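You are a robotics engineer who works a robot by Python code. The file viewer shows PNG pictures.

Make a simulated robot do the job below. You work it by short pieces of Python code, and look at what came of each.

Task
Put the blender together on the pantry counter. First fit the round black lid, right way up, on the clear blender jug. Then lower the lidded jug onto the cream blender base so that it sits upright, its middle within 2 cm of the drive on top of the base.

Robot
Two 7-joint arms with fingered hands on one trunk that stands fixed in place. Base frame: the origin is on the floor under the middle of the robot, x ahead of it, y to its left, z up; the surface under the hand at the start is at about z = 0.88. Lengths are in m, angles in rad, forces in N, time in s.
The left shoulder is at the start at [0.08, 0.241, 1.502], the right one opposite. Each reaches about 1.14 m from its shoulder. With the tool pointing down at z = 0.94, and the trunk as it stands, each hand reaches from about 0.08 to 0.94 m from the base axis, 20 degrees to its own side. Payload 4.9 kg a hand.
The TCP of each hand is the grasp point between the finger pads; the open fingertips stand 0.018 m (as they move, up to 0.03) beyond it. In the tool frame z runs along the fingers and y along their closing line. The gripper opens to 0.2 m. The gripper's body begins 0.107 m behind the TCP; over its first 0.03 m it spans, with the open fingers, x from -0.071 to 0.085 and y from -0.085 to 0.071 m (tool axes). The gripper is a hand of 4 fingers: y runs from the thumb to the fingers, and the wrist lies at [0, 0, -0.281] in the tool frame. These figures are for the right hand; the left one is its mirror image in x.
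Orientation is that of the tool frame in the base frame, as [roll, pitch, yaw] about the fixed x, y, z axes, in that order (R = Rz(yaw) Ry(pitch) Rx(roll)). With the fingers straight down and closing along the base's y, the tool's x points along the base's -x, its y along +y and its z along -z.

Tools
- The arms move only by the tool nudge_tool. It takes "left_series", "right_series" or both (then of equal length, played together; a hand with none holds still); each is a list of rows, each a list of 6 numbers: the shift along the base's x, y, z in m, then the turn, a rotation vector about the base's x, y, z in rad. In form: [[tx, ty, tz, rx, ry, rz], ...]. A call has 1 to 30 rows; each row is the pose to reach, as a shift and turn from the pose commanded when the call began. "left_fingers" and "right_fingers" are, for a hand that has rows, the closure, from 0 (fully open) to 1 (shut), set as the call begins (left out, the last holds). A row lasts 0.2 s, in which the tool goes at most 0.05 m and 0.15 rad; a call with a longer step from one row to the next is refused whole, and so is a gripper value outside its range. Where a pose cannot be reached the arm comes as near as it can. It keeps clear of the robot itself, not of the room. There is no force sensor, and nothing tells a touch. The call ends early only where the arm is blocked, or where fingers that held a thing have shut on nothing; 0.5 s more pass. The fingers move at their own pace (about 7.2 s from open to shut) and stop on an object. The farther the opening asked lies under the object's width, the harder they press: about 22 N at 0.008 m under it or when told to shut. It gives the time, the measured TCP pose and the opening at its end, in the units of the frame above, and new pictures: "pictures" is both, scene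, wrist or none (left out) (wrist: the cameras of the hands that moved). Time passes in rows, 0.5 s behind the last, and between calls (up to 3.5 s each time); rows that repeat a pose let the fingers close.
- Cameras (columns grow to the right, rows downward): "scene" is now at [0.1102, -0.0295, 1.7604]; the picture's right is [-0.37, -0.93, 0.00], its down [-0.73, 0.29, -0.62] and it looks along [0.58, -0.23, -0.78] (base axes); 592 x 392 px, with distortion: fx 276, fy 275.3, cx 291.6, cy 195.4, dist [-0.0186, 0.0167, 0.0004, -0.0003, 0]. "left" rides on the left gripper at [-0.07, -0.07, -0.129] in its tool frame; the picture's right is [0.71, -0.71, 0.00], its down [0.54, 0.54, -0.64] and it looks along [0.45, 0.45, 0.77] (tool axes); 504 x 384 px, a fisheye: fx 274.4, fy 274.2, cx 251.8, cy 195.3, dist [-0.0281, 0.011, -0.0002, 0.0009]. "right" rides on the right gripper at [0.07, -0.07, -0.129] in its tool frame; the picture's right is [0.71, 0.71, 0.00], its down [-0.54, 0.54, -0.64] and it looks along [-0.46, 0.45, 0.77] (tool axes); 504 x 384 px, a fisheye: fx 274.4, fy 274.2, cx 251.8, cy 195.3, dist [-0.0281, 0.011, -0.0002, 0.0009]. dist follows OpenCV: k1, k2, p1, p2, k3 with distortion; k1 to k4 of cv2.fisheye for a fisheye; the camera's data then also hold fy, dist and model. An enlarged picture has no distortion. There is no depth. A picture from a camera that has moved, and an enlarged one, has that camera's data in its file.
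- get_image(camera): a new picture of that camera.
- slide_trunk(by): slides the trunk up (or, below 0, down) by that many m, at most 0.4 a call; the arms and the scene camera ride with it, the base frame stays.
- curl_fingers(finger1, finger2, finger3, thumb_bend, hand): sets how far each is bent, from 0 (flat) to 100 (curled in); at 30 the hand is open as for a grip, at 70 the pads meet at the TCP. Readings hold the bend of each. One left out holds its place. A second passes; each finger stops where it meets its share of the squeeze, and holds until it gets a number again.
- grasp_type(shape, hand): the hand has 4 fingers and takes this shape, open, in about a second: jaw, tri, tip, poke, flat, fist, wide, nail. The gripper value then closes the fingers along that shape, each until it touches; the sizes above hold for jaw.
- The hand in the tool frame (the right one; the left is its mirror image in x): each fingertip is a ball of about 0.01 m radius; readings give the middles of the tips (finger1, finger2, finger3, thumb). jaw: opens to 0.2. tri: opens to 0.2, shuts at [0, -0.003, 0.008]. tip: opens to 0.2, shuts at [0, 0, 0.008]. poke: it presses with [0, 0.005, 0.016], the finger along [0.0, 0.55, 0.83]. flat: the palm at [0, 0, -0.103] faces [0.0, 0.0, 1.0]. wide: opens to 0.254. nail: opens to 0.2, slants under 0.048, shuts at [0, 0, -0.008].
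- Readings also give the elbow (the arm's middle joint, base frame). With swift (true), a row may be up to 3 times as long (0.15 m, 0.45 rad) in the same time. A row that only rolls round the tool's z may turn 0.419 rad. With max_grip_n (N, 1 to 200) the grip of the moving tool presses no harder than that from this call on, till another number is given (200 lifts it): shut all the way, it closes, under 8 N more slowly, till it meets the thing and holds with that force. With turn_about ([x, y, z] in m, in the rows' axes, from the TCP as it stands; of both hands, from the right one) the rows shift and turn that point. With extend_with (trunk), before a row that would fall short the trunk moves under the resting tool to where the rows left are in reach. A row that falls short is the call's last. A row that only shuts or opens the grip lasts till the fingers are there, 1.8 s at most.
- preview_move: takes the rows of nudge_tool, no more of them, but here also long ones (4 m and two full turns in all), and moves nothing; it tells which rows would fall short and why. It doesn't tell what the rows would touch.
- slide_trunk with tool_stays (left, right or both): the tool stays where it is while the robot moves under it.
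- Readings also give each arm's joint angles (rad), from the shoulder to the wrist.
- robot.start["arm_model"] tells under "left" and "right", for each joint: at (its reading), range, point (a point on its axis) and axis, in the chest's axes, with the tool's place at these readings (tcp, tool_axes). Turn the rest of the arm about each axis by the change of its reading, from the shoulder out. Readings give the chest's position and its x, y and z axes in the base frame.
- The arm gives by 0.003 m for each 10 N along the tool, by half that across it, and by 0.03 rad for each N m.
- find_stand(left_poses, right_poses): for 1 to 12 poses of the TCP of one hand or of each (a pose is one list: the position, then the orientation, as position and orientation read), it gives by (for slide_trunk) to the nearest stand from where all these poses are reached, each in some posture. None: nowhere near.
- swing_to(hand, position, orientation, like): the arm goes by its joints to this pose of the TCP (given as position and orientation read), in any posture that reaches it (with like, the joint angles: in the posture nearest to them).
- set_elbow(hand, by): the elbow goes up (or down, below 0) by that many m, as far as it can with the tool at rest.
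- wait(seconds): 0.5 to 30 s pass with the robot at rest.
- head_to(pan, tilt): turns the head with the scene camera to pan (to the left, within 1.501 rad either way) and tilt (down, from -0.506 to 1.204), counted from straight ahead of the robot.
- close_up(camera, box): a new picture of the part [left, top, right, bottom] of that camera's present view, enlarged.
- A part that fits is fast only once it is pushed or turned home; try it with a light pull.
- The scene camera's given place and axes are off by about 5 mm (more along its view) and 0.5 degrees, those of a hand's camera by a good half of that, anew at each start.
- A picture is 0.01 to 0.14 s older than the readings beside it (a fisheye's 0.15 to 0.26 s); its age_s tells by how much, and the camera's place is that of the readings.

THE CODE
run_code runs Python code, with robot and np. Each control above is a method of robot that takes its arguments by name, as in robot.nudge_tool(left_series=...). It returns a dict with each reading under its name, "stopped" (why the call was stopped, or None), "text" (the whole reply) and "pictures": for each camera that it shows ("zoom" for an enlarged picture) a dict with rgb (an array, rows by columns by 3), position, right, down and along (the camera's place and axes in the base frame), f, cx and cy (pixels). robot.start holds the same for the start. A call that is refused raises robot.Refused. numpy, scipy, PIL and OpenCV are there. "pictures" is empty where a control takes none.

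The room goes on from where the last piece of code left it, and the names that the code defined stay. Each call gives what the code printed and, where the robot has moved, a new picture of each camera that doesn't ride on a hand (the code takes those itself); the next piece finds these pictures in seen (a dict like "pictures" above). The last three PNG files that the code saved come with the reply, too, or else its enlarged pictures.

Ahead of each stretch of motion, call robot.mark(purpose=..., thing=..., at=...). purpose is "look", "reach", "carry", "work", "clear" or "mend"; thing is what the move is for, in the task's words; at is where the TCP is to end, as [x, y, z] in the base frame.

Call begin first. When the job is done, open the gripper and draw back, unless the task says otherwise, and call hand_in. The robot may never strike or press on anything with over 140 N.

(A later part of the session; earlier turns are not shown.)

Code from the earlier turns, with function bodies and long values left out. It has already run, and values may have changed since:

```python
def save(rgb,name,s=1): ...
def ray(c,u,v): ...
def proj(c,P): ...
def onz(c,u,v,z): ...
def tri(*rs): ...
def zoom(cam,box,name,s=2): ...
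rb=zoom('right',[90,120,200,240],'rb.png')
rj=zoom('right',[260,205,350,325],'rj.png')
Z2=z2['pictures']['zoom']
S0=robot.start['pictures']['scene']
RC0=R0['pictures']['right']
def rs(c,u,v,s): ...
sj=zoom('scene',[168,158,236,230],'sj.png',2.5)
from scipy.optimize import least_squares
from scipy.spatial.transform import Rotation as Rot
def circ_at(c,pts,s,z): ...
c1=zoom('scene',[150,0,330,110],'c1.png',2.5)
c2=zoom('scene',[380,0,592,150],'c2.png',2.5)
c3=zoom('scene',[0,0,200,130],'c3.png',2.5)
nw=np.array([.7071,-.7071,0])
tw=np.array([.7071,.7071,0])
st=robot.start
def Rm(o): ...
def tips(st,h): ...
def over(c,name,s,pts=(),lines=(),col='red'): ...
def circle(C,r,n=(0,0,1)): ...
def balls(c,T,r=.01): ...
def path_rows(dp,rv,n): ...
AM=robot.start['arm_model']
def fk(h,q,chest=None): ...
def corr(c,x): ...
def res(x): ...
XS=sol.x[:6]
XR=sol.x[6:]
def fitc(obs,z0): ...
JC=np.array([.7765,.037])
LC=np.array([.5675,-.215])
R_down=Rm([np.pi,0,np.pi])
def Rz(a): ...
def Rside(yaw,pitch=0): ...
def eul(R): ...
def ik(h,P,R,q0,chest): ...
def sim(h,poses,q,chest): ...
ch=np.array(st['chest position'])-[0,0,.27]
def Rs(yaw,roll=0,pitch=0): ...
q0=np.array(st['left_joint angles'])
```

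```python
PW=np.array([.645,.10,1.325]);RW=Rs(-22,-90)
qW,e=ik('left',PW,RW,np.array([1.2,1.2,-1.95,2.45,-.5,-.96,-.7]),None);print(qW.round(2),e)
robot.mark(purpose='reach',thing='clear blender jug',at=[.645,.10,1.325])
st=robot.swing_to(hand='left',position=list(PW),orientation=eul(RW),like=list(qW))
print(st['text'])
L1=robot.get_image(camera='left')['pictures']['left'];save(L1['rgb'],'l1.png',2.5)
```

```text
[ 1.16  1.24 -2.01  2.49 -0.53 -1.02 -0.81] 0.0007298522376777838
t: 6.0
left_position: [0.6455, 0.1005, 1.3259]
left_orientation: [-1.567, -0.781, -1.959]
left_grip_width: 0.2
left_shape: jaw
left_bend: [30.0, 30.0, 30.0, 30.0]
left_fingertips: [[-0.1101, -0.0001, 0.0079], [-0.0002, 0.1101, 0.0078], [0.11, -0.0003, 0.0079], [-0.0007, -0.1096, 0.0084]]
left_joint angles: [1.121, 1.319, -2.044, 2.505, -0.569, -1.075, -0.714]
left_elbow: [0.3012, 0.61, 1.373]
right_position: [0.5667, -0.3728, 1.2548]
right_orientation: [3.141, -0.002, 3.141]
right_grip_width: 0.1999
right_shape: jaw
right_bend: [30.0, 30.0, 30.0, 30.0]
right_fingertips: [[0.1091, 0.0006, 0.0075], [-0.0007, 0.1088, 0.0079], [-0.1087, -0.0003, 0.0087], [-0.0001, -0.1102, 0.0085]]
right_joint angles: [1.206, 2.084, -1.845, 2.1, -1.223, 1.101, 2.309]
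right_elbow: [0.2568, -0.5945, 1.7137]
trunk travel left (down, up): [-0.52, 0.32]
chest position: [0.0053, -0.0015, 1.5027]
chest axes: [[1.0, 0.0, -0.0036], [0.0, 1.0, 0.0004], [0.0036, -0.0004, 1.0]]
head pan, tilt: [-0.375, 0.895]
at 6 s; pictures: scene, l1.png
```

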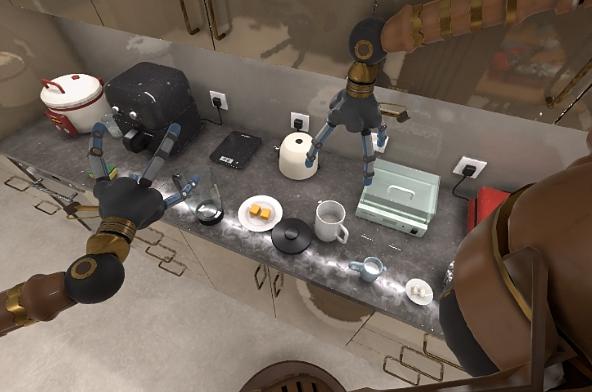

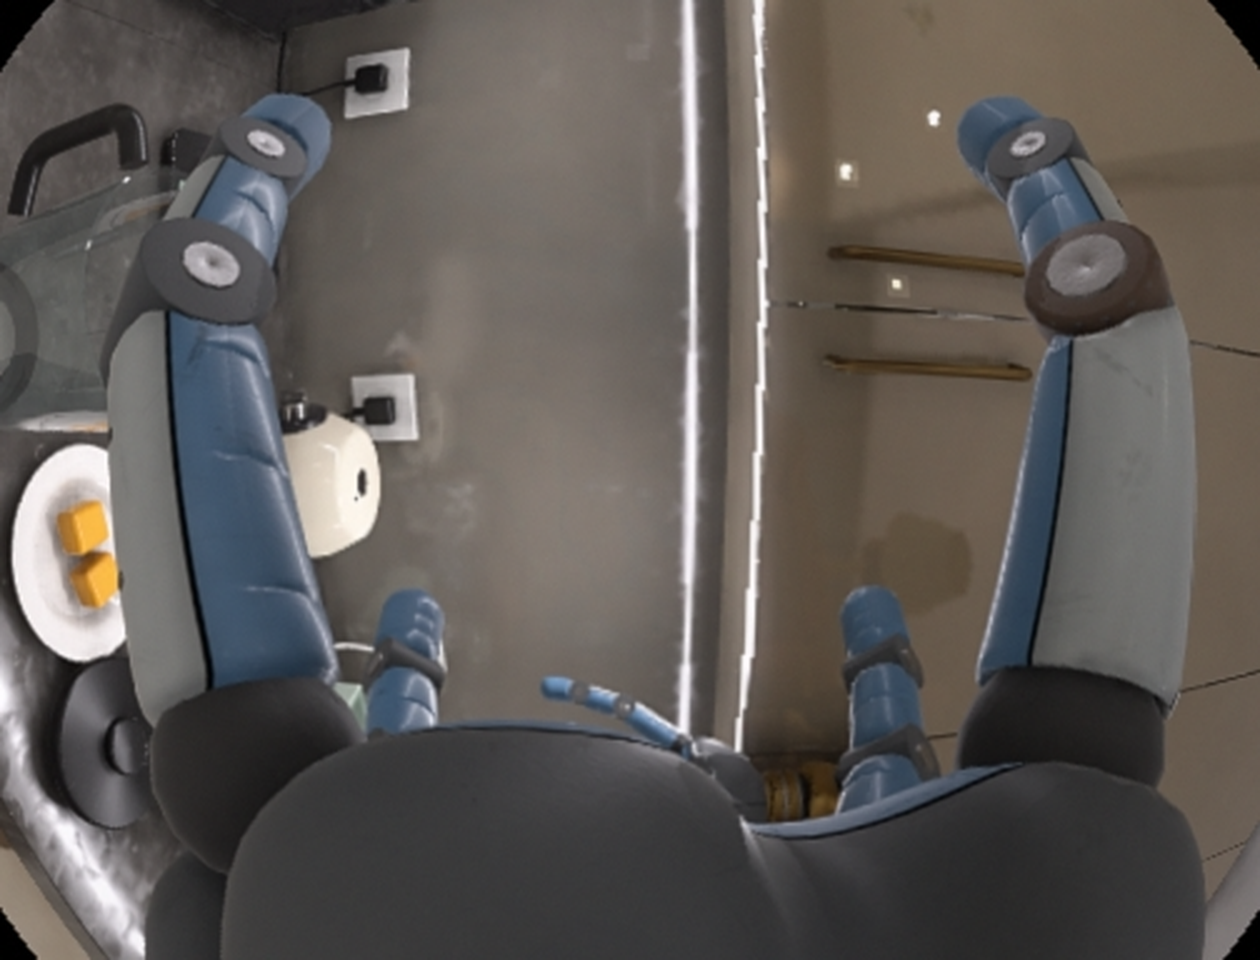

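```python
lb1=zoom('left',[105,150,175,230],'lb1.png',2)
print('cab corner',tri(rs(corr(c1,XS),532,447,2.5),rs(L1,768,303,2.5)))
robot.mark(purpose='reach',thing='clear blender jug',at=[.645,.10,1.025])
st=robot.slide_trunk(by=-.30,tool_stays='right')
print(st['text'])
L2=robot.get_image(camera='left')['pictures']['left'];save(L2['rgb'],'l2.png',2.5)
```

```text
cab corner (array([ 0.90063844, -0.11762683,  1.42447063]), [np.float64(0.0033756357950499058), np.float64(0.003375635795049987)])
t: 7.4
left_position: [0.6462, 0.0998, 1.2699]
left_orientation: [-1.567, -0.78, -1.962]
left_grip_width: 0.2
left_shape: jaw
left_bend: [30.0, 30.0, 30.0, 30.0]
left_fingertips: [[-0.1101, -0.0001, 0.0079], [-0.0002, 0.1101, 0.0078], [0.11, -0.0003, 0.0079], [-0.0007, -0.1096, 0.0084]]
left_joint angles: [1.119, 1.321, -2.042, 2.503, -0.569, -1.075, -0.712]
left_elbow: [0.2994, 0.6139, 1.318]
right_position: [0.5664, -0.373, 1.2552]
right_orientation: [3.141, -0.002, 3.141]
right_grip_width: 0.1999
right_shape: jaw
right_bend: [30.0, 30.0, 30.0, 30.0]
right_fingertips: [[0.1091, 0.0006, 0.0075], [-0.0007, 0.1088, 0.0079], [-0.1087, -0.0003, 0.0087], [-0.0001, -0.1102, 0.0085]]
right_joint angles: [1.251, 2.143, -1.744, 2.08, -1.119, 1.169, 2.255]
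right_elbow: [0.2386, -0.5884, 1.682]
right hand out of reach, approached as far as the arm can: row 1
trunk travel left (down, up): [-0.464, 0.376]
chest position: [0.0062, -0.0004, 1.4462]
chest axes: [[1.0, 0.0, -0.0035], [0.0, 1.0, 0.0004], [0.0035, -0.0004, 1.0]]
head pan, tilt: [-0.375, 0.895]
at 7 s; pictures: scene, lb1.png, l2.png
```

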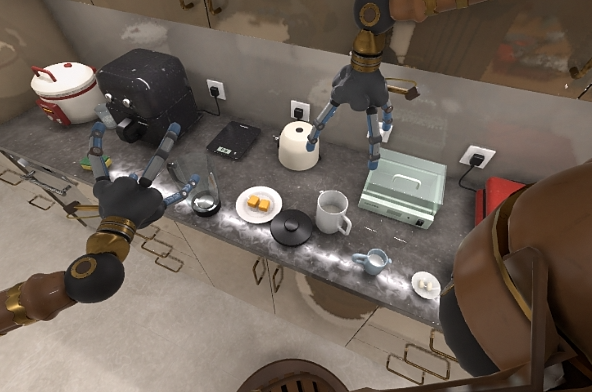

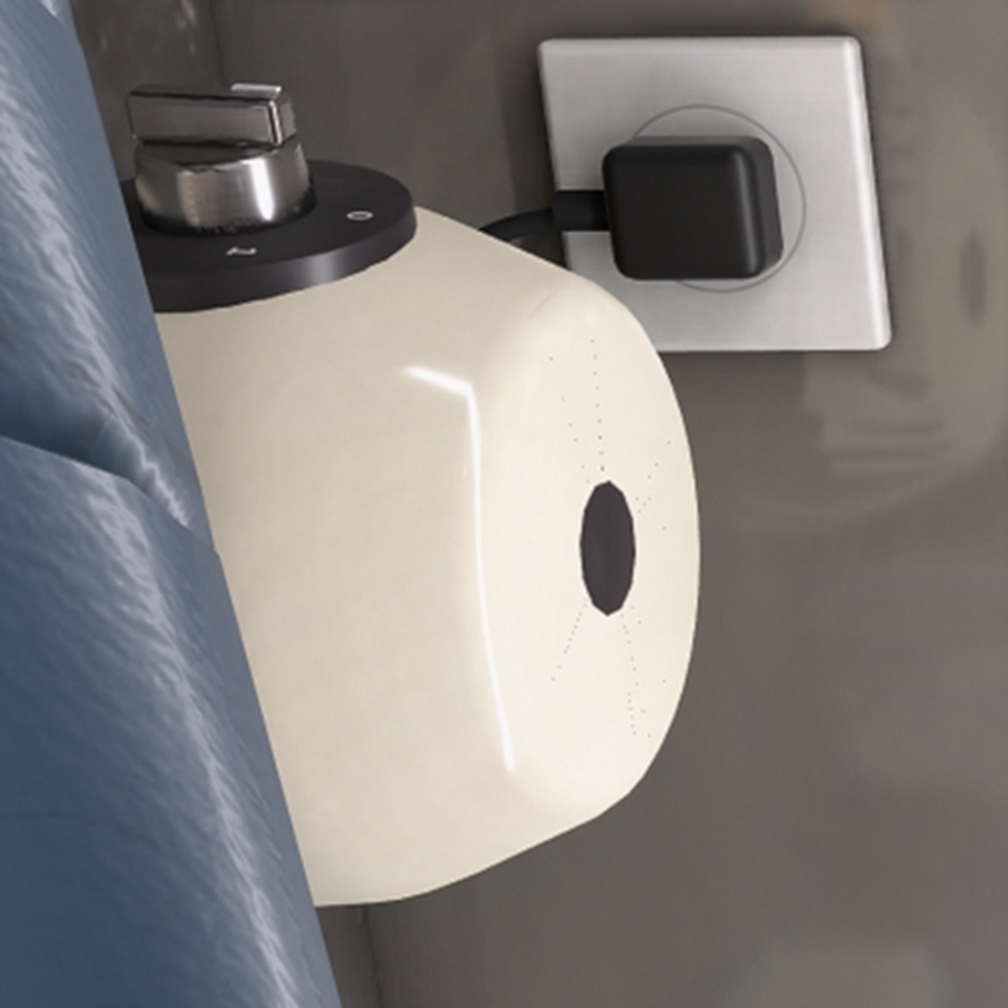

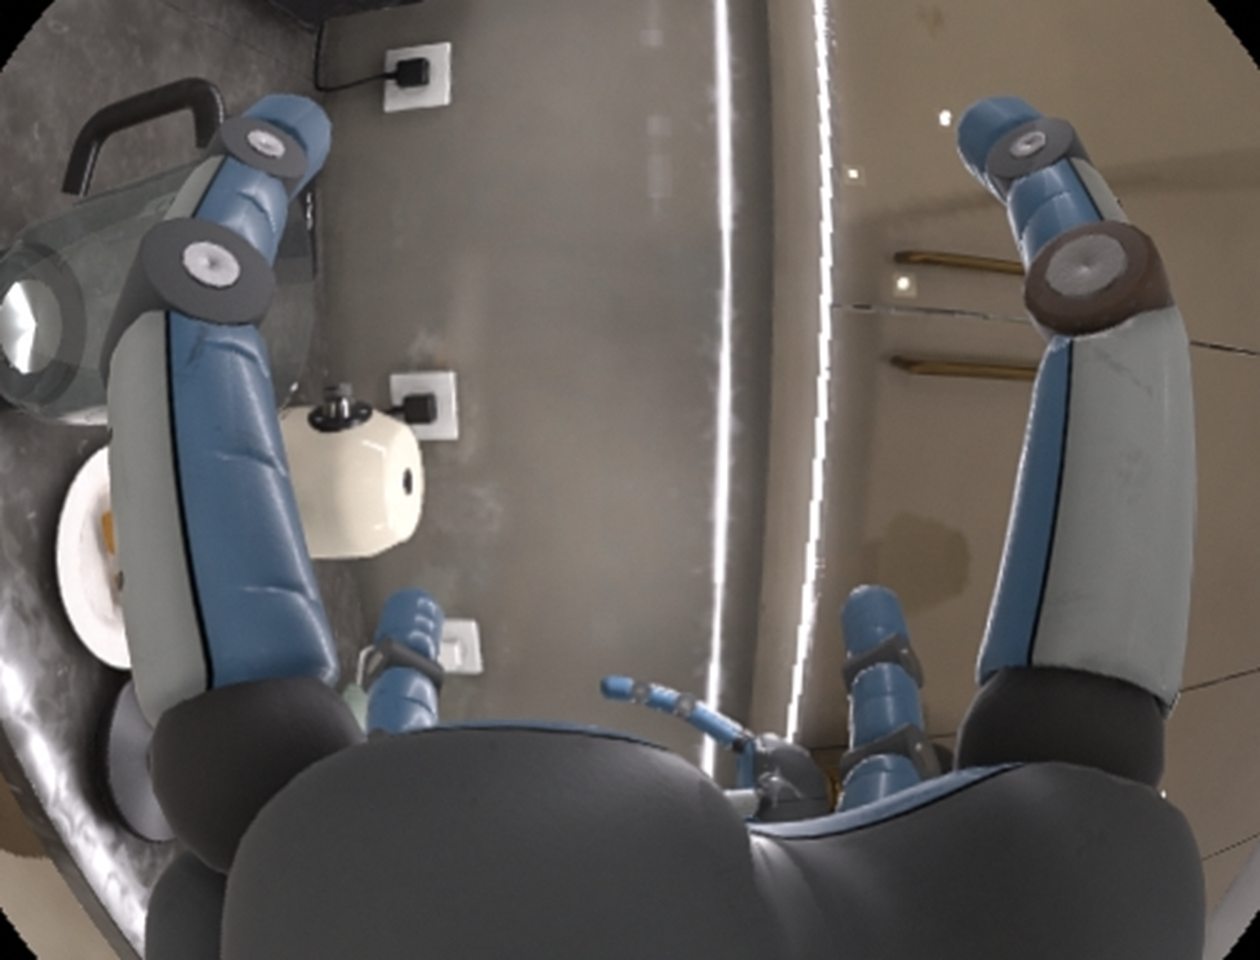

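```python
print('drive',tri(rs(corr(Z2,XS),436,204.5,1.5),rs(corr(rb,XR),430,731,2),rs(lb1,608,548,2)))
chn=np.array(st['chest position'])
print('predicted',ik('right',fk('right',robot.start['right_joint angles'],robot.start['chest position'])[0],R_down,np.array(robot.start['right_joint angles']),chn)[0].round(3),st['right_joint angles'])
# cabinet handle corners
for c,b,k in((c1,(395,268),(335,297)),(c1,(612,312),(557,343)),(c2,(1192,645),(1205,692))):
    o,d=rs(corr(c,XS),*b,2.5);B=o+d*(.718-o@nw)/(d@nw);K=onz(corr(c,XS),k[0]/2.5,k[1]/2.5,B[2]);print('handle',round(B@tw,3),round(B[2],3),round(K@nw,3),round(K@tw,3))
q=np.array(st['right_joint angles']);p0=np.array(st['right_position'])
for s in np.linspace(0,1,6):
    P=p0+(np.array([*LC,1.255])-p0)*s
    q,e=ik('right',P,Rz(35*s)@R_down,q,chn);el=fk('right',q,chn)[2][3];print(q.round(2),el.round(3),round(el@nw,3),round(el@tw,3))
```

```text
drive (array([ 0.89106392, -0.37302173,  1.03445432]), [np.float64(0.0033479189851816364), np.float64(0.003175749467345512), np.float64(0.006503223840217578)])
predicted [ 1.257  2.142 -1.739  2.082 -1.118  1.174  2.254] [1.251, 2.143, -1.744, 2.08, -1.119, 1.169, 2.255]
handle 0.588 1.471 0.692 0.592
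handle 0.508 1.471 0.692 0.511
handle -0.207 1.472 0.692 -0.207
[ 1.24  2.14 -1.75  2.07 -1.12  1.17  2.25] [ 0.242 -0.588  1.68 ] 0.587 -0.245
[ 1.19  2.13 -1.74  2.09 -1.13  1.18  2.21] [ 0.259 -0.581  1.678] 0.594 -0.228
[ 1.14  2.12 -1.72  2.1  -1.14  1.18  2.16] [ 0.277 -0.572  1.675] 0.601 -0.209
[ 1.08  2.11 -1.71  2.11 -1.15  1.19  2.11] [ 0.297 -0.562  1.672] 0.608 -0.188
[ 1.02  2.1  -1.7   2.11 -1.16  1.2   2.06] [ 0.317 -0.55   1.668] 0.614 -0.165
[ 0.96  2.09 -1.7   2.11 -1.16  1.22  2.01] [ 0.338 -0.536  1.664] 0.618 -0.14
at 7 s; pictures: none, as the robot has not moved
```

```python
CMD={'left':None,'right':None}
def pose(h): return np.array(st[h+'_position']),Rm(st[h+'_orientation'])
def rows_to(h,P,R=None,n=8,via=None,base=None,hold=0):
    p0,R0_=base if base is not None else pose(h)
    rv=np.zeros(3) if R is None else Rot.from_matrix(R@R0_.T).as_rotvec()
    s=np.linspace(0,1,n+1)[1:]; s=.35*s+.65*s*s*(3-2*s)
    ctrl=[p0]+[np.array(v,float) for v in (via or [])]+[np.array(P,float)]
    def bez(t):
        c=np.array(ctrl)
        while len(c)>1: c=c[:-1]*(1-t)+c[1:]*t
        return c[0]
    ts=np.linspace(0,1,201);pp=np.array([bez(t) for t in ts]);L=np.r_[0,np.cumsum(np.linalg.norm(np.diff(pp,axis=0),axis=1))]+ts*1e-9
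    out=[[*map(float,bez(np.interp(a*L[-1],L,ts))-p0),*map(float,rv*a)] for a in s]
    return out+[out[-1]]*hold
def show(h=('left','right')):
    print('t',st['t'],'stopped',st['stopped'])
    for a in ([h] if isinstance(h,str) else h):
        print(a,st[a+'_position'],st[a+'_orientation'],'w',st[a+'_grip_width'],'bend',st[a+'_bend'],'\n  q',st[a+'_joint angles'],'elbow',st[a+'_elbow'],'\n  tips',st[a+'_fingertips'])
    print([l for l in st['text'].split('\n') if not l.startswith(('left_','right_','t:','chest a'))])
RL=Rz(35)@R_down
robot.mark(purpose='reach',thing='round black lid',at=[*map(float,LC),1.01])
st=robot.nudge_tool(right_series=rows_to('right',[*LC,1.255],RL,n=9),right_fingers=.62)
show('right')
if st['stopped'] is None and np.linalg.norm(np.array(st['right_position'][:2])-LC)<.005 and np.array(st['right_elbow'])@nw<.635:
    st=robot.slide_trunk(by=-.245);show()
    R1=robot.get_image(camera='right')['pictures']['right'];save(R1['rgb'],'r1.png',2.5)
    L3=robot.get_image(camera='left')['pictures']['left'];save(L3['rgb'],'l3.png',2.5)
```

```text
t 8.8 stopped stopped in row 5 (right hand): the arm was blocked; the commanded pose is now the measured one
right [0.5656, -0.3283, 1.2563] [-3.141, -0.004, -2.962] w 0.1369 bend [45.0, 45.0, 45.0, 40.0] 
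  q [1.192, 1.995, -1.625, 2.105, -1.223, 1.316, 2.246] elbow [0.268, -0.6078, 1.6301] 
  tips [[0.0718, 0.0, 0.008], [0.0, 0.0722, 0.0078], [-0.0719, 0.0002, 0.0077], [-0.0004, -0.0812, 0.0089]]
["right joints allow a turn about the tool's z of: [0.698, -5.236]", 'trunk travel left (down, up): [-0.465, 0.375]', 'chest position: [0.0032, 0.0011, 1.4484]', 'head pan, tilt: [-0.375, 0.895]', 'stopped in row 5 (right hand): the arm was blocked; the commanded pose is now the measured one']
at 9 s; pictures: scene
```

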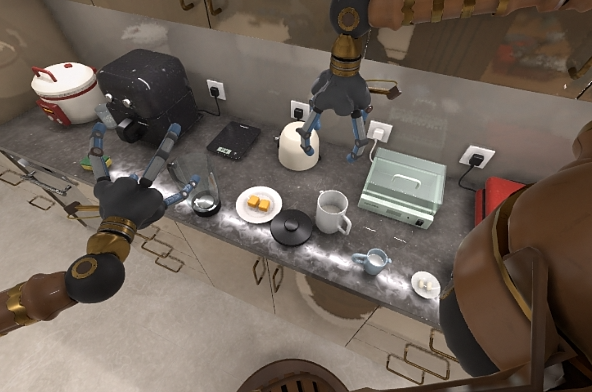

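```python
robot.mark(purpose='look',thing='right elbow by the cabinet',at=list(st['right_position']))
st=robot.head_to(pan=-1.15,tilt=.3)
show()
S1=st['pictures']['scene'];print({a:(v if a!='rgb' else v.shape) for a,v in S1.items()})
el=np.array(st['right_elbow'])
over(S1,'s1.png',2.5,pts=[el],lines=balls(S1,[el],.05)+balls(S1,[el],.08))
```

```text
t 10.5 stopped None
left [0.6443, 0.1016, 1.2698] [-1.567, -0.78, -1.962] w 0.2 bend [30.0, 30.0, 30.0, 30.0] 
  q [1.121, 1.319, -2.046, 2.499, -0.571, -1.073, -0.712] elbow [0.3025, 0.6101, 1.3197] 
  tips [[-0.1101, -0.0001, 0.0079], [-0.0002, 0.1101, 0.0078], [0.11, -0.0003, 0.0079], [-0.0007, -0.1096, 0.0084]]
right [0.5656, -0.3282, 1.2564] [-3.141, -0.004, -2.962] w 0.0793 bend [57.0, 57.0, 57.0, 53.0] 
  q [1.192, 1.995, -1.627, 2.103, -1.223, 1.316, 2.246] elbow [0.2704, -0.6088, 1.63] 
  tips [[0.043, 0.0002, 0.0077], [0.0001, 0.043, 0.007], [-0.0435, -0.0001, 0.0079], [-0.0006, -0.0511, 0.007]]
['trunk travel left (down, up): [-0.465, 0.375]', 'chest position: [0.0027, 0.0009, 1.4485]', 'head pan, tilt: [-1.148, 0.302]']
{'position': array([ 0.0737, -0.0883,  1.759 ]), 'right': array([-0.9121, -0.4099,  0.0021]), 'down': array([-0.1239,  0.2709, -0.9546]), 'along': array([ 0.3908, -0.871 , -0.2979]), 'f': 276.0, 'cx': 291.6, 'cy': 195.4, 'fy': 275.3, 'dist': array([-0.0186,  0.0167,  0.0004, -0.0003,  0.    ]), 'model': 'radial', 'age_s': 0.046, 'rgb': (392, 592, 3)}
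at 10 s; pictures: scene, s1.png
```

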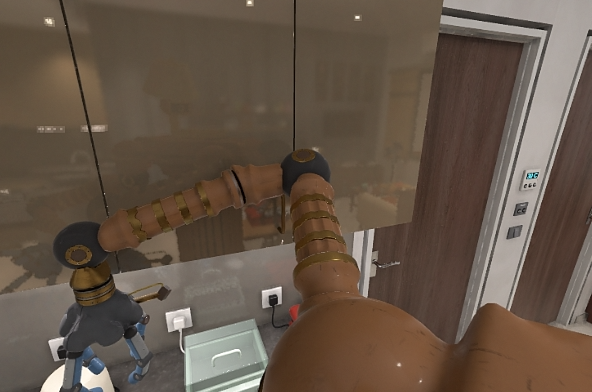

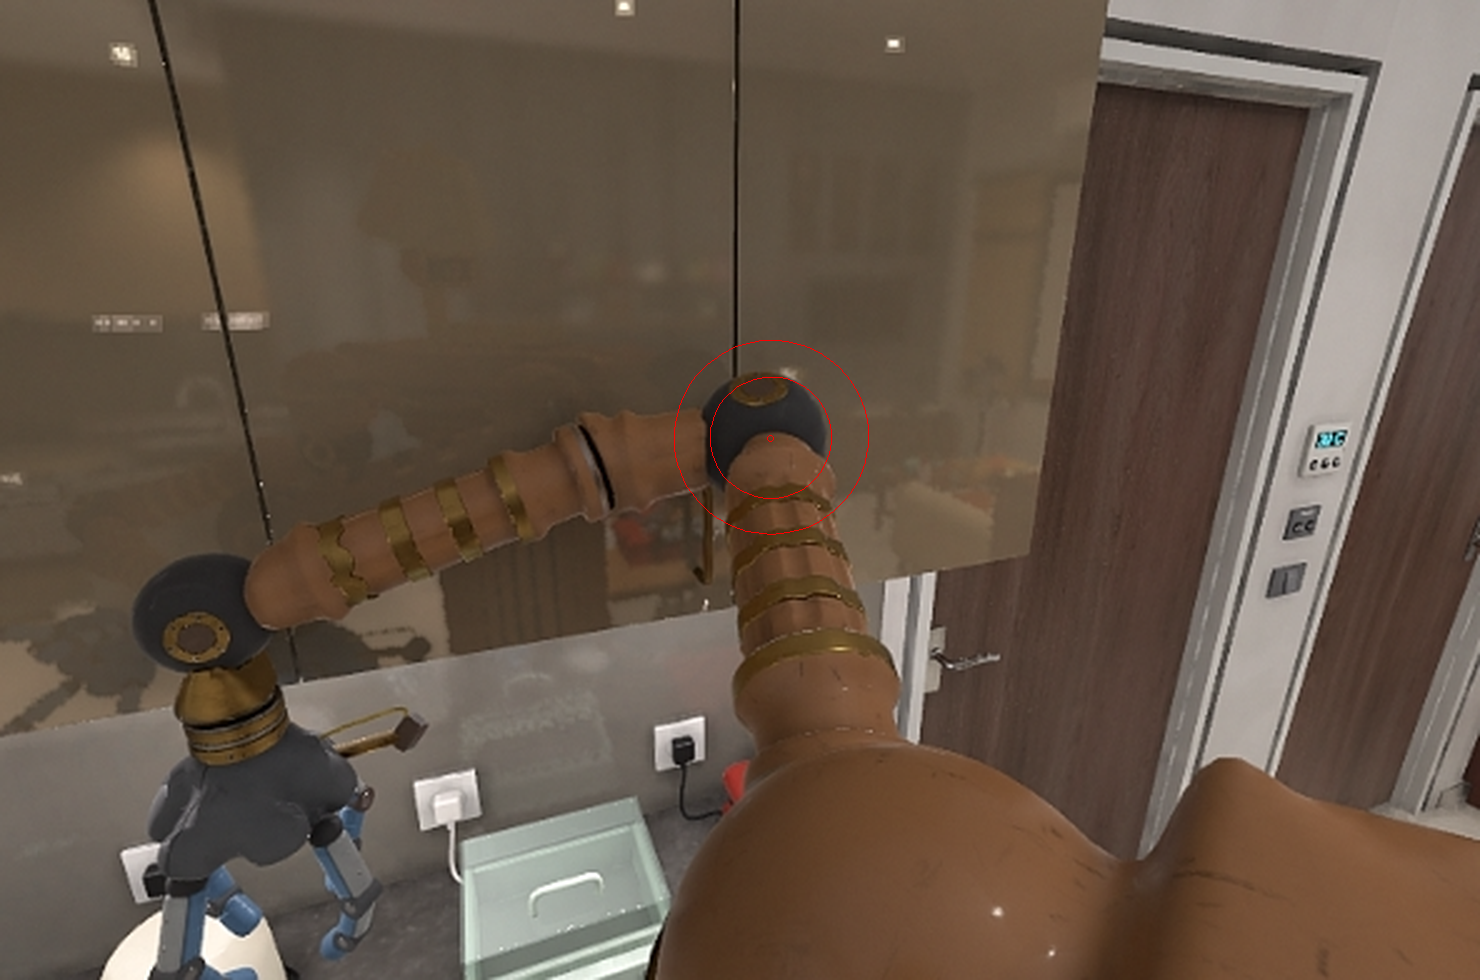

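```python
robot.mark(purpose='mend',thing='right elbow, down from the cabinet',at=[.566,-.328,1.058])
st=robot.slide_trunk(by=-.198);show()
robot.mark(purpose='look',thing='round black lid',at=list(st['right_position']))
st=robot.head_to(pan=-.2,tilt=.62);show()
S2=st['pictures']['scene'];save(S2['rgb'],'s2.png',2.5)
R1=robot.get_image(camera='right')['pictures']['right'];save(R1['rgb'],'r1.png',2.5)
L3=robot.get_image(camera='left')['pictures']['left'];save(L3['rgb'],'l3.png',2.5)
```

```text
t 13.4 stopped None
left [0.6441, 0.101, 1.0713] [-1.567, -0.78, -1.962] w 0.2 bend [30.0, 30.0, 30.0, 30.0] 
  q [1.121, 1.321, -2.042, 2.505, -0.569, -1.075, -0.712] elbow [0.2988, 0.6101, 1.1189] 
  tips [[-0.1101, -0.0001, 0.0079], [-0.0002, 0.1101, 0.0078], [0.11, -0.0003, 0.0079], [-0.0007, -0.1096, 0.0084]]
right [0.5661, -0.3288, 1.0587] [3.141, -0.002, -2.963] w 0.076 bend [55.0, 55.0, 55.0, 55.0] 
  q [1.196, 1.995, -1.62, 2.105, -1.222, 1.321, 2.248] elbow [0.2693, -0.6067, 1.4304] 
  tips [[0.0468, 0.0002, 0.008], [-0.0005, 0.0477, 0.0088], [-0.047, 0.0, 0.0074], [0.0003, -0.0476, 0.0085]]
['trunk travel left (down, up): [-0.267, 0.573]', 'chest position: [0.0045, 0.0005, 1.2471]', 'head pan, tilt: [-1.148, 0.302]']
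t 15.0 stopped None
left [0.6437, 0.101, 1.0727] [-1.568, -0.781, -1.959] w 0.2 bend [30.0, 30.0, 30.0, 30.0] 
  q [1.121, 1.321, -2.042, 2.503, -0.567, -1.075, -0.712] elbow [0.2988, 0.6101, 1.1189] 
  tips [[-0.1101, -0.0001, 0.0079], [-0.0002, 0.1101, 0.0078], [0.11, -0.0003, 0.0079], [-0.0007, -0.1096, 0.0084]]
right [0.566, -0.3272, 1.0582] [-3.141, -0.003, -2.963] w 0.076 bend [55.0, 55.0, 55.0, 55.0] 
  q [1.196, 1.995, -1.62, 2.105, -1.223, 1.321, 2.248] elbow [0.2693, -0.6067, 1.4304] 
  tips [[0.0468, 0.0002, 0.008], [-0.0005, 0.0477, 0.0088], [-0.047, 0.0, 0.0074], [0.0003, -0.0476, 0.0085]]
['trunk travel left (down, up): [-0.267, 0.573]', 'chest position: [0.0047, 0.0004, 1.2471]', 'head pan, tilt: [-0.202, 0.618]']
at 15 s; pictures: scene, s2.png, r1.png, l3.png
```

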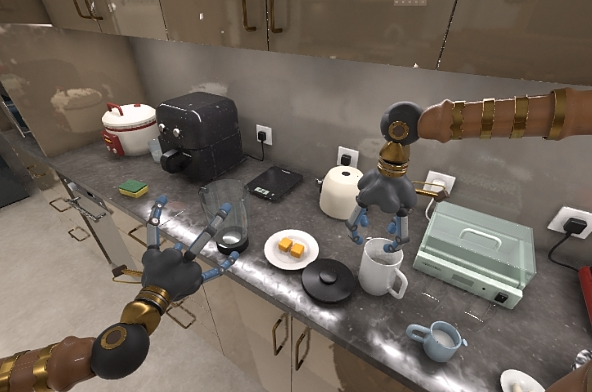

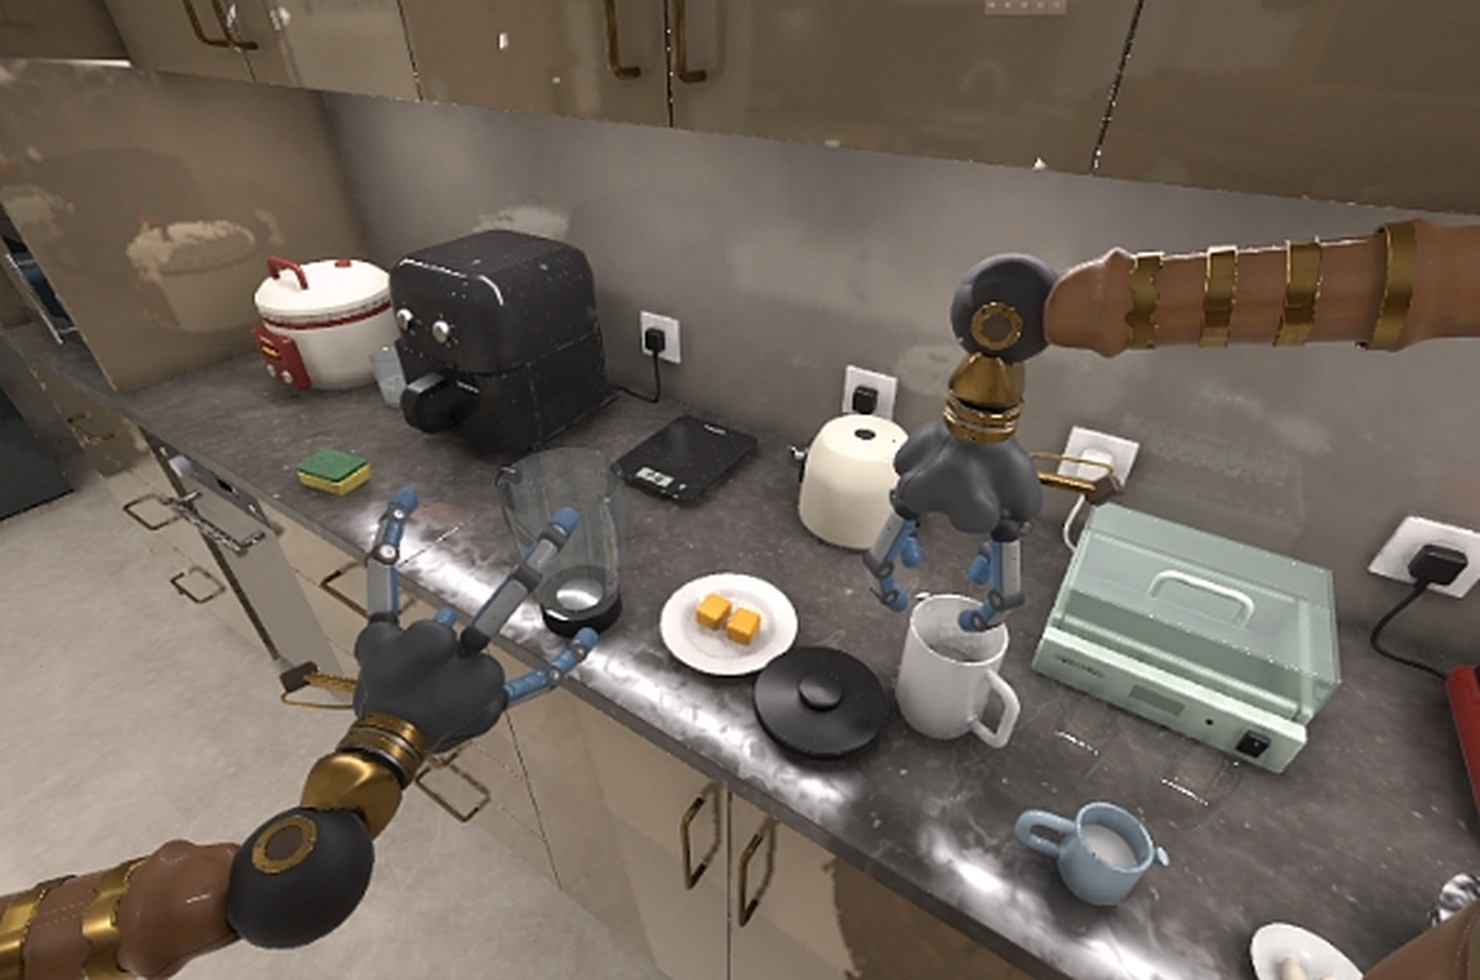

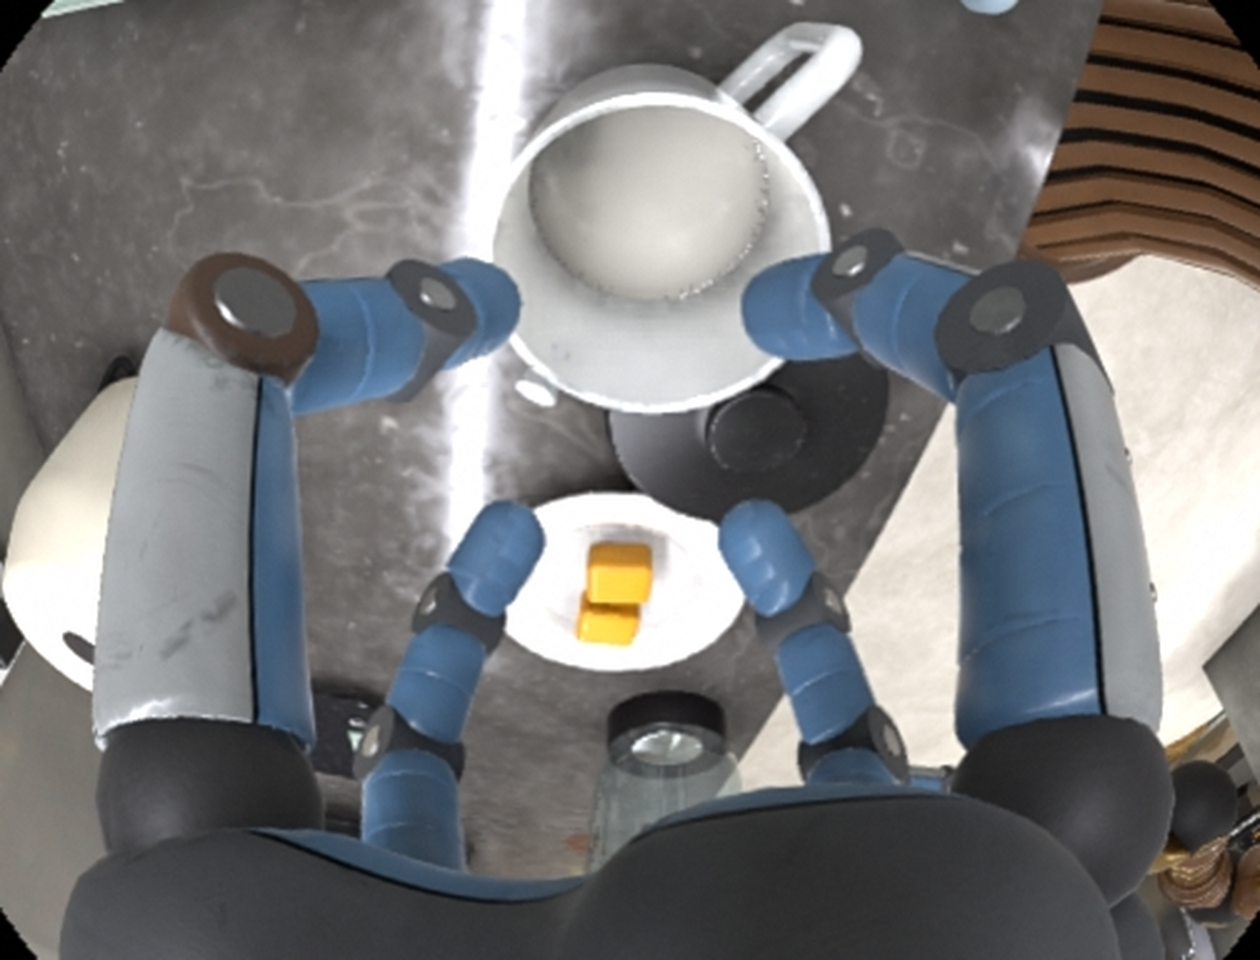

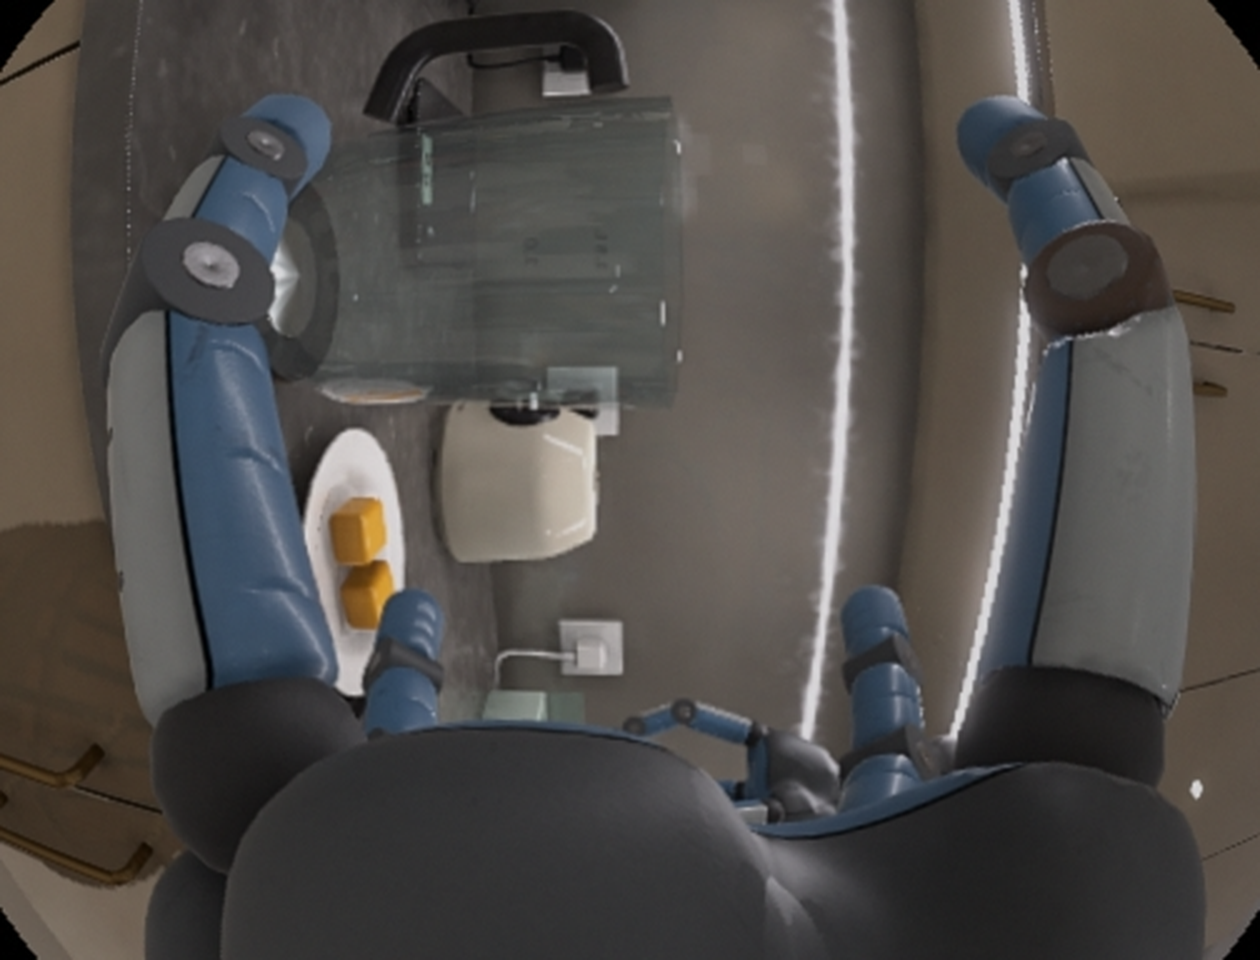

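```python
sb2=zoom('scene',[312,155,372,225],'sb2.png',2.5)
sj2=zoom('scene',[192,172,258,260],'sj2.png',2.5)
lb3=zoom('left',[165,150,250,232],'lb3.png',2)
sl2=zoom('scene',[296,254,360,308],'sl2.png',2.5)
lj3=zoom('left',[100,0,285,175],'lj3.png',2.5)
rl1=zoom('right',[240,125,360,215],'rl1.png',2)
```

```text
at 15 s; pictures: sl2.png, lj3.png, rl1.png
```

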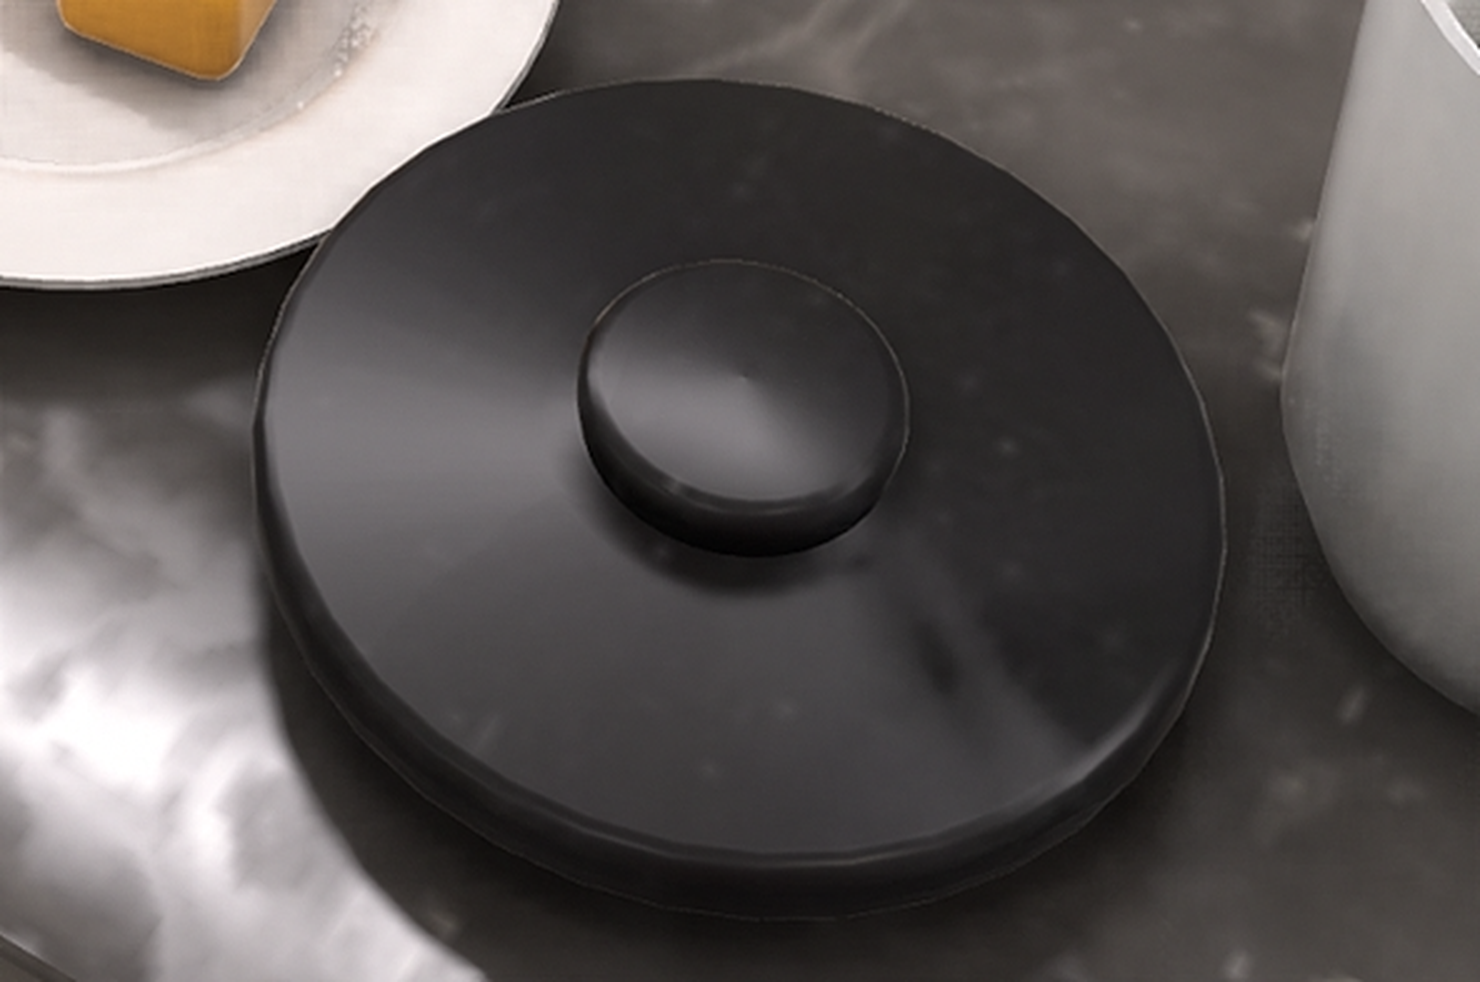

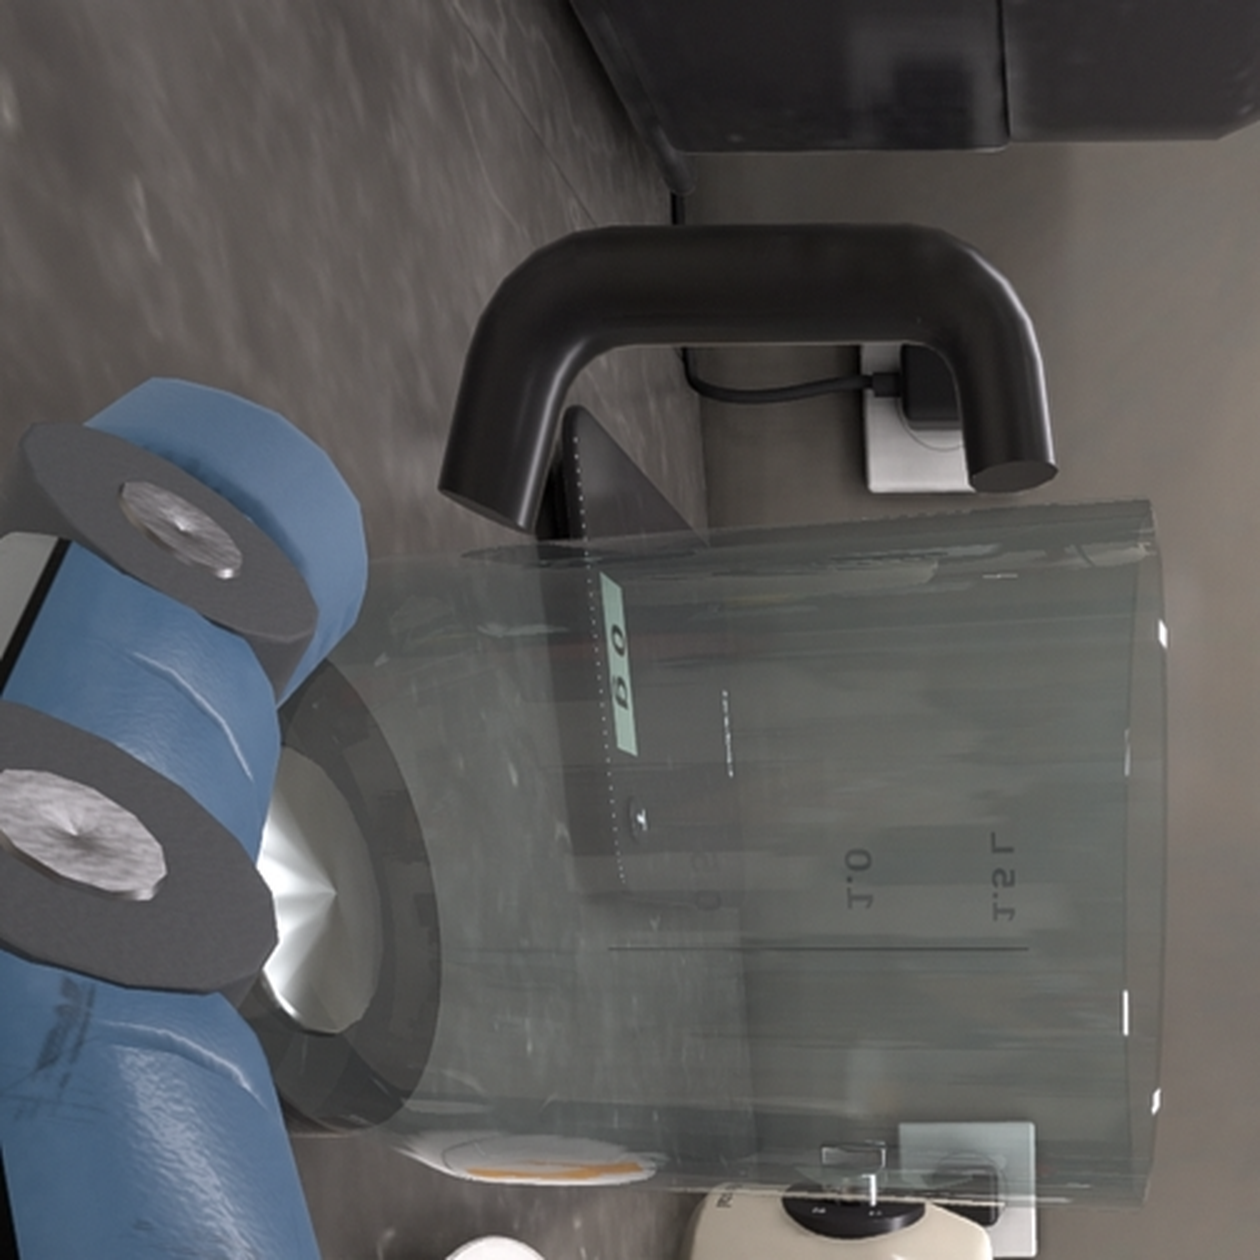

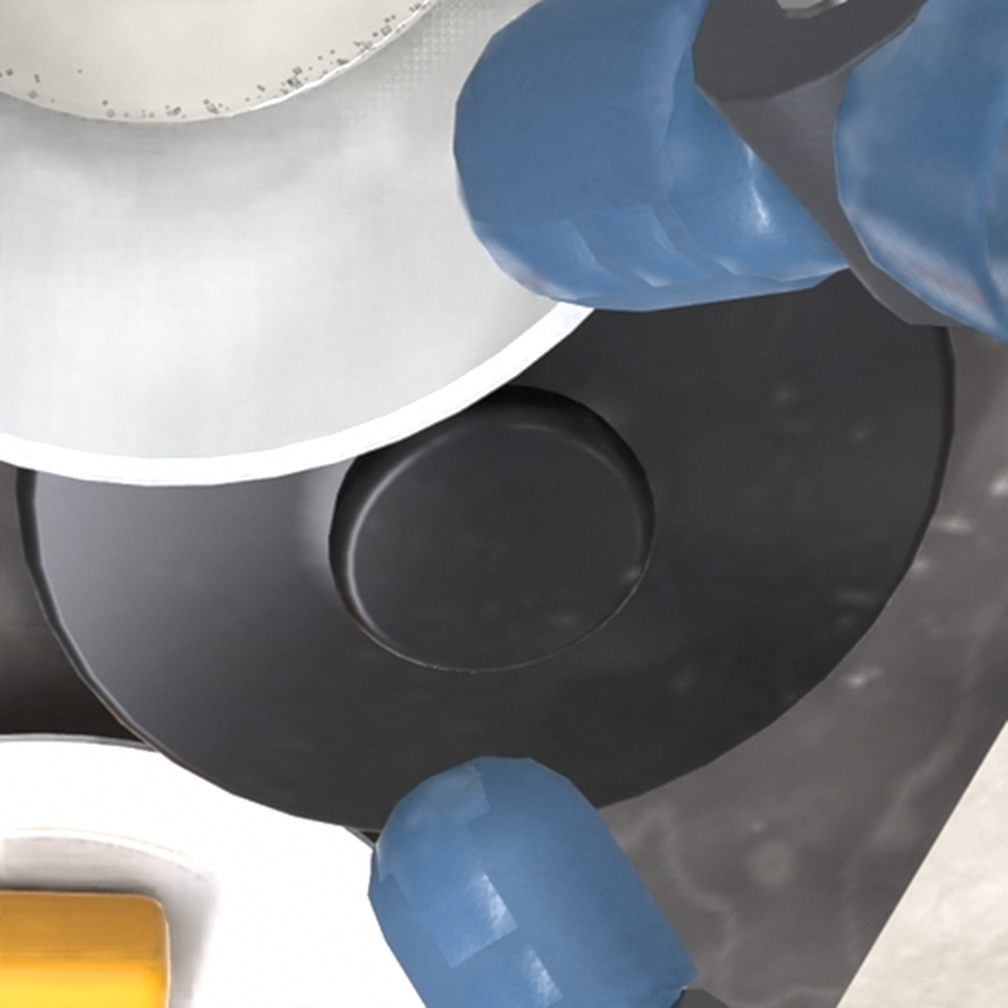

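```python
def camR(c): return np.array([c['right'],c['down'],c['along']]).T
def to_local(c,x): A=camR(c); return np.r_[A.T@x[:3],A.T@x[3:]]
def corl(c,xl): A=camR(c); return corr(c,np.r_[A@xl[:3],A@xl[3:]])
XSl=to_local(S0,XS);XRl=to_local(RC0,XR)
lid_s2=[(262,420),(290,300),(375,187),(500,113),(690,78),(900,118),(1060,210),(1175,350),(1222,500),(1190,660),(1090,770),(950,838),(780,858),(600,822),(450,745),(330,615),(275,510)]
lidb_s2=[(290,640),(420,795),(600,888),(780,920),(950,895),(1100,815)]
kn_s2=[(586,370),(615,300),(720,259),(830,290),(900,380),(890,460),(790,508),(675,490),(610,435)]
lid_r1=[(35,500),(60,620),(140,740),(300,822),(660,787),(820,680),(925,530),(950,390)]
kn_r1=[(350,560),(385,485),(470,428),(560,425),(630,470),(652,530),(615,610),(540,660),(470,671),(385,638)]
for z in (.90,.905,.91): print('lid',z,circ_at(corl(sl2,XSl),lid_s2,2.5,z),circ_at(corl(rl1,XRl),lid_r1,2,z),circ_at(rl1,lid_r1,2,z))
for z in (.89,.895,.9): print('lidb',z,circ_at(corl(sl2,XSl),lidb_s2,2.5,z))
for z in (.915,.92,.925): print('knob',z,circ_at(corl(sl2,XSl),kn_s2,2.5,z),circ_at(corl(rl1,XRl),kn_r1,2,z),circ_at(rl1,kn_r1,2,z))
def sil(c,u,v,s,C):
    o,d=rs(c,u,v,s);t=(C-o[:2])@d[:2]/(d[:2]@d[:2]);P=o+t*d;e=d[:2]/np.linalg.norm(d[:2]);w=P[:2]-C
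    return round(float(e[0]*w[1]-e[1]*w[0]),4),round(float(P[2]),4)
for u,v in [(1150,501),(900,516),(540,542),(380,560),(1145,1206),(700,1190),(520,1184),(440,1170),(375,1135),(330,1136)]:
    print(u,v,sil(lj3,u,v,2.5,JC))
print('hub',tri(rs(corr(sj,XS),835,705,2.5),rs(corr(rj,XR),459,240,2),rs(lj3,337,895,2.5)))
save(sb2['rgb'],'sb2.png',2.5);save(sj2['rgb'],'sj2.png',2.5);save(lb3['rgb'],'lb3.png',2)
```

```text
lid 0.9 (array([ 0.5728, -0.2175,  0.0723]), 0.0007) (array([ 0.569 , -0.2103,  0.0727]), 0.0006) (array([ 0.5694, -0.2117,  0.073 ]), 0.0006)
lid 0.905 (array([ 0.5692, -0.216 ,  0.0717]), 0.0007) (array([ 0.568 , -0.2137,  0.0715]), 0.0006) (array([ 0.5684, -0.2151,  0.0717]), 0.0006)
lid 0.91 (array([ 0.5657, -0.2144,  0.0711]), 0.0007) (array([ 0.567 , -0.2171,  0.0702]), 0.0006) (array([ 0.5673, -0.2185,  0.0704]), 0.0006)
lidb 0.89 (array([ 0.5733, -0.2172,  0.0753]), 0.0001)
lidb 0.895 (array([ 0.5698, -0.2157,  0.0747]), 0.0001)
lidb 0.9 (array([ 0.5662, -0.2141,  0.0742]), 0.0001)
knob 0.915 (array([ 0.5718, -0.2168,  0.0236]), 0.0005) (array([ 0.5677, -0.2116,  0.0234]), 0.0004) (array([ 0.568 , -0.2129,  0.0234]), 0.0004)
knob 0.92 (array([ 0.5682, -0.2152,  0.0234]), 0.0005) (array([ 0.5666, -0.2152,  0.0229]), 0.0004) (array([ 0.567 , -0.2165,  0.023 ]), 0.0004)
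knob 0.925 (array([ 0.5645, -0.2136,  0.0232]), 0.0005) (array([ 0.5656, -0.2188,  0.0225]), 0.0004) (array([ 0.5659, -0.2201,  0.0226]), 0.0004)
1150 501 (0.0729, 1.0891)
900 516 (0.0708, 1.0433)
540 542 (0.067, 0.9761)
380 560 (0.0643, 0.9453)
1145 1206 (-0.0624, 1.0906)
700 1190 (-0.0585, 0.9936)
520 1184 (-0.057, 0.9543)
440 1170 (-0.0539, 0.9367)
375 1135 (-0.0463, 0.9225)
330 1136 (-0.0465, 0.9127)
hub (array([0.77747105, 0.03770574, 0.91656917]), [np.float64(0.001872262050898901), np.float64(0.0017707393873978557), np.float64(0.003582815400737802)])
at 15 s; pictures: sb2.png, sj2.png, lb3.png
```

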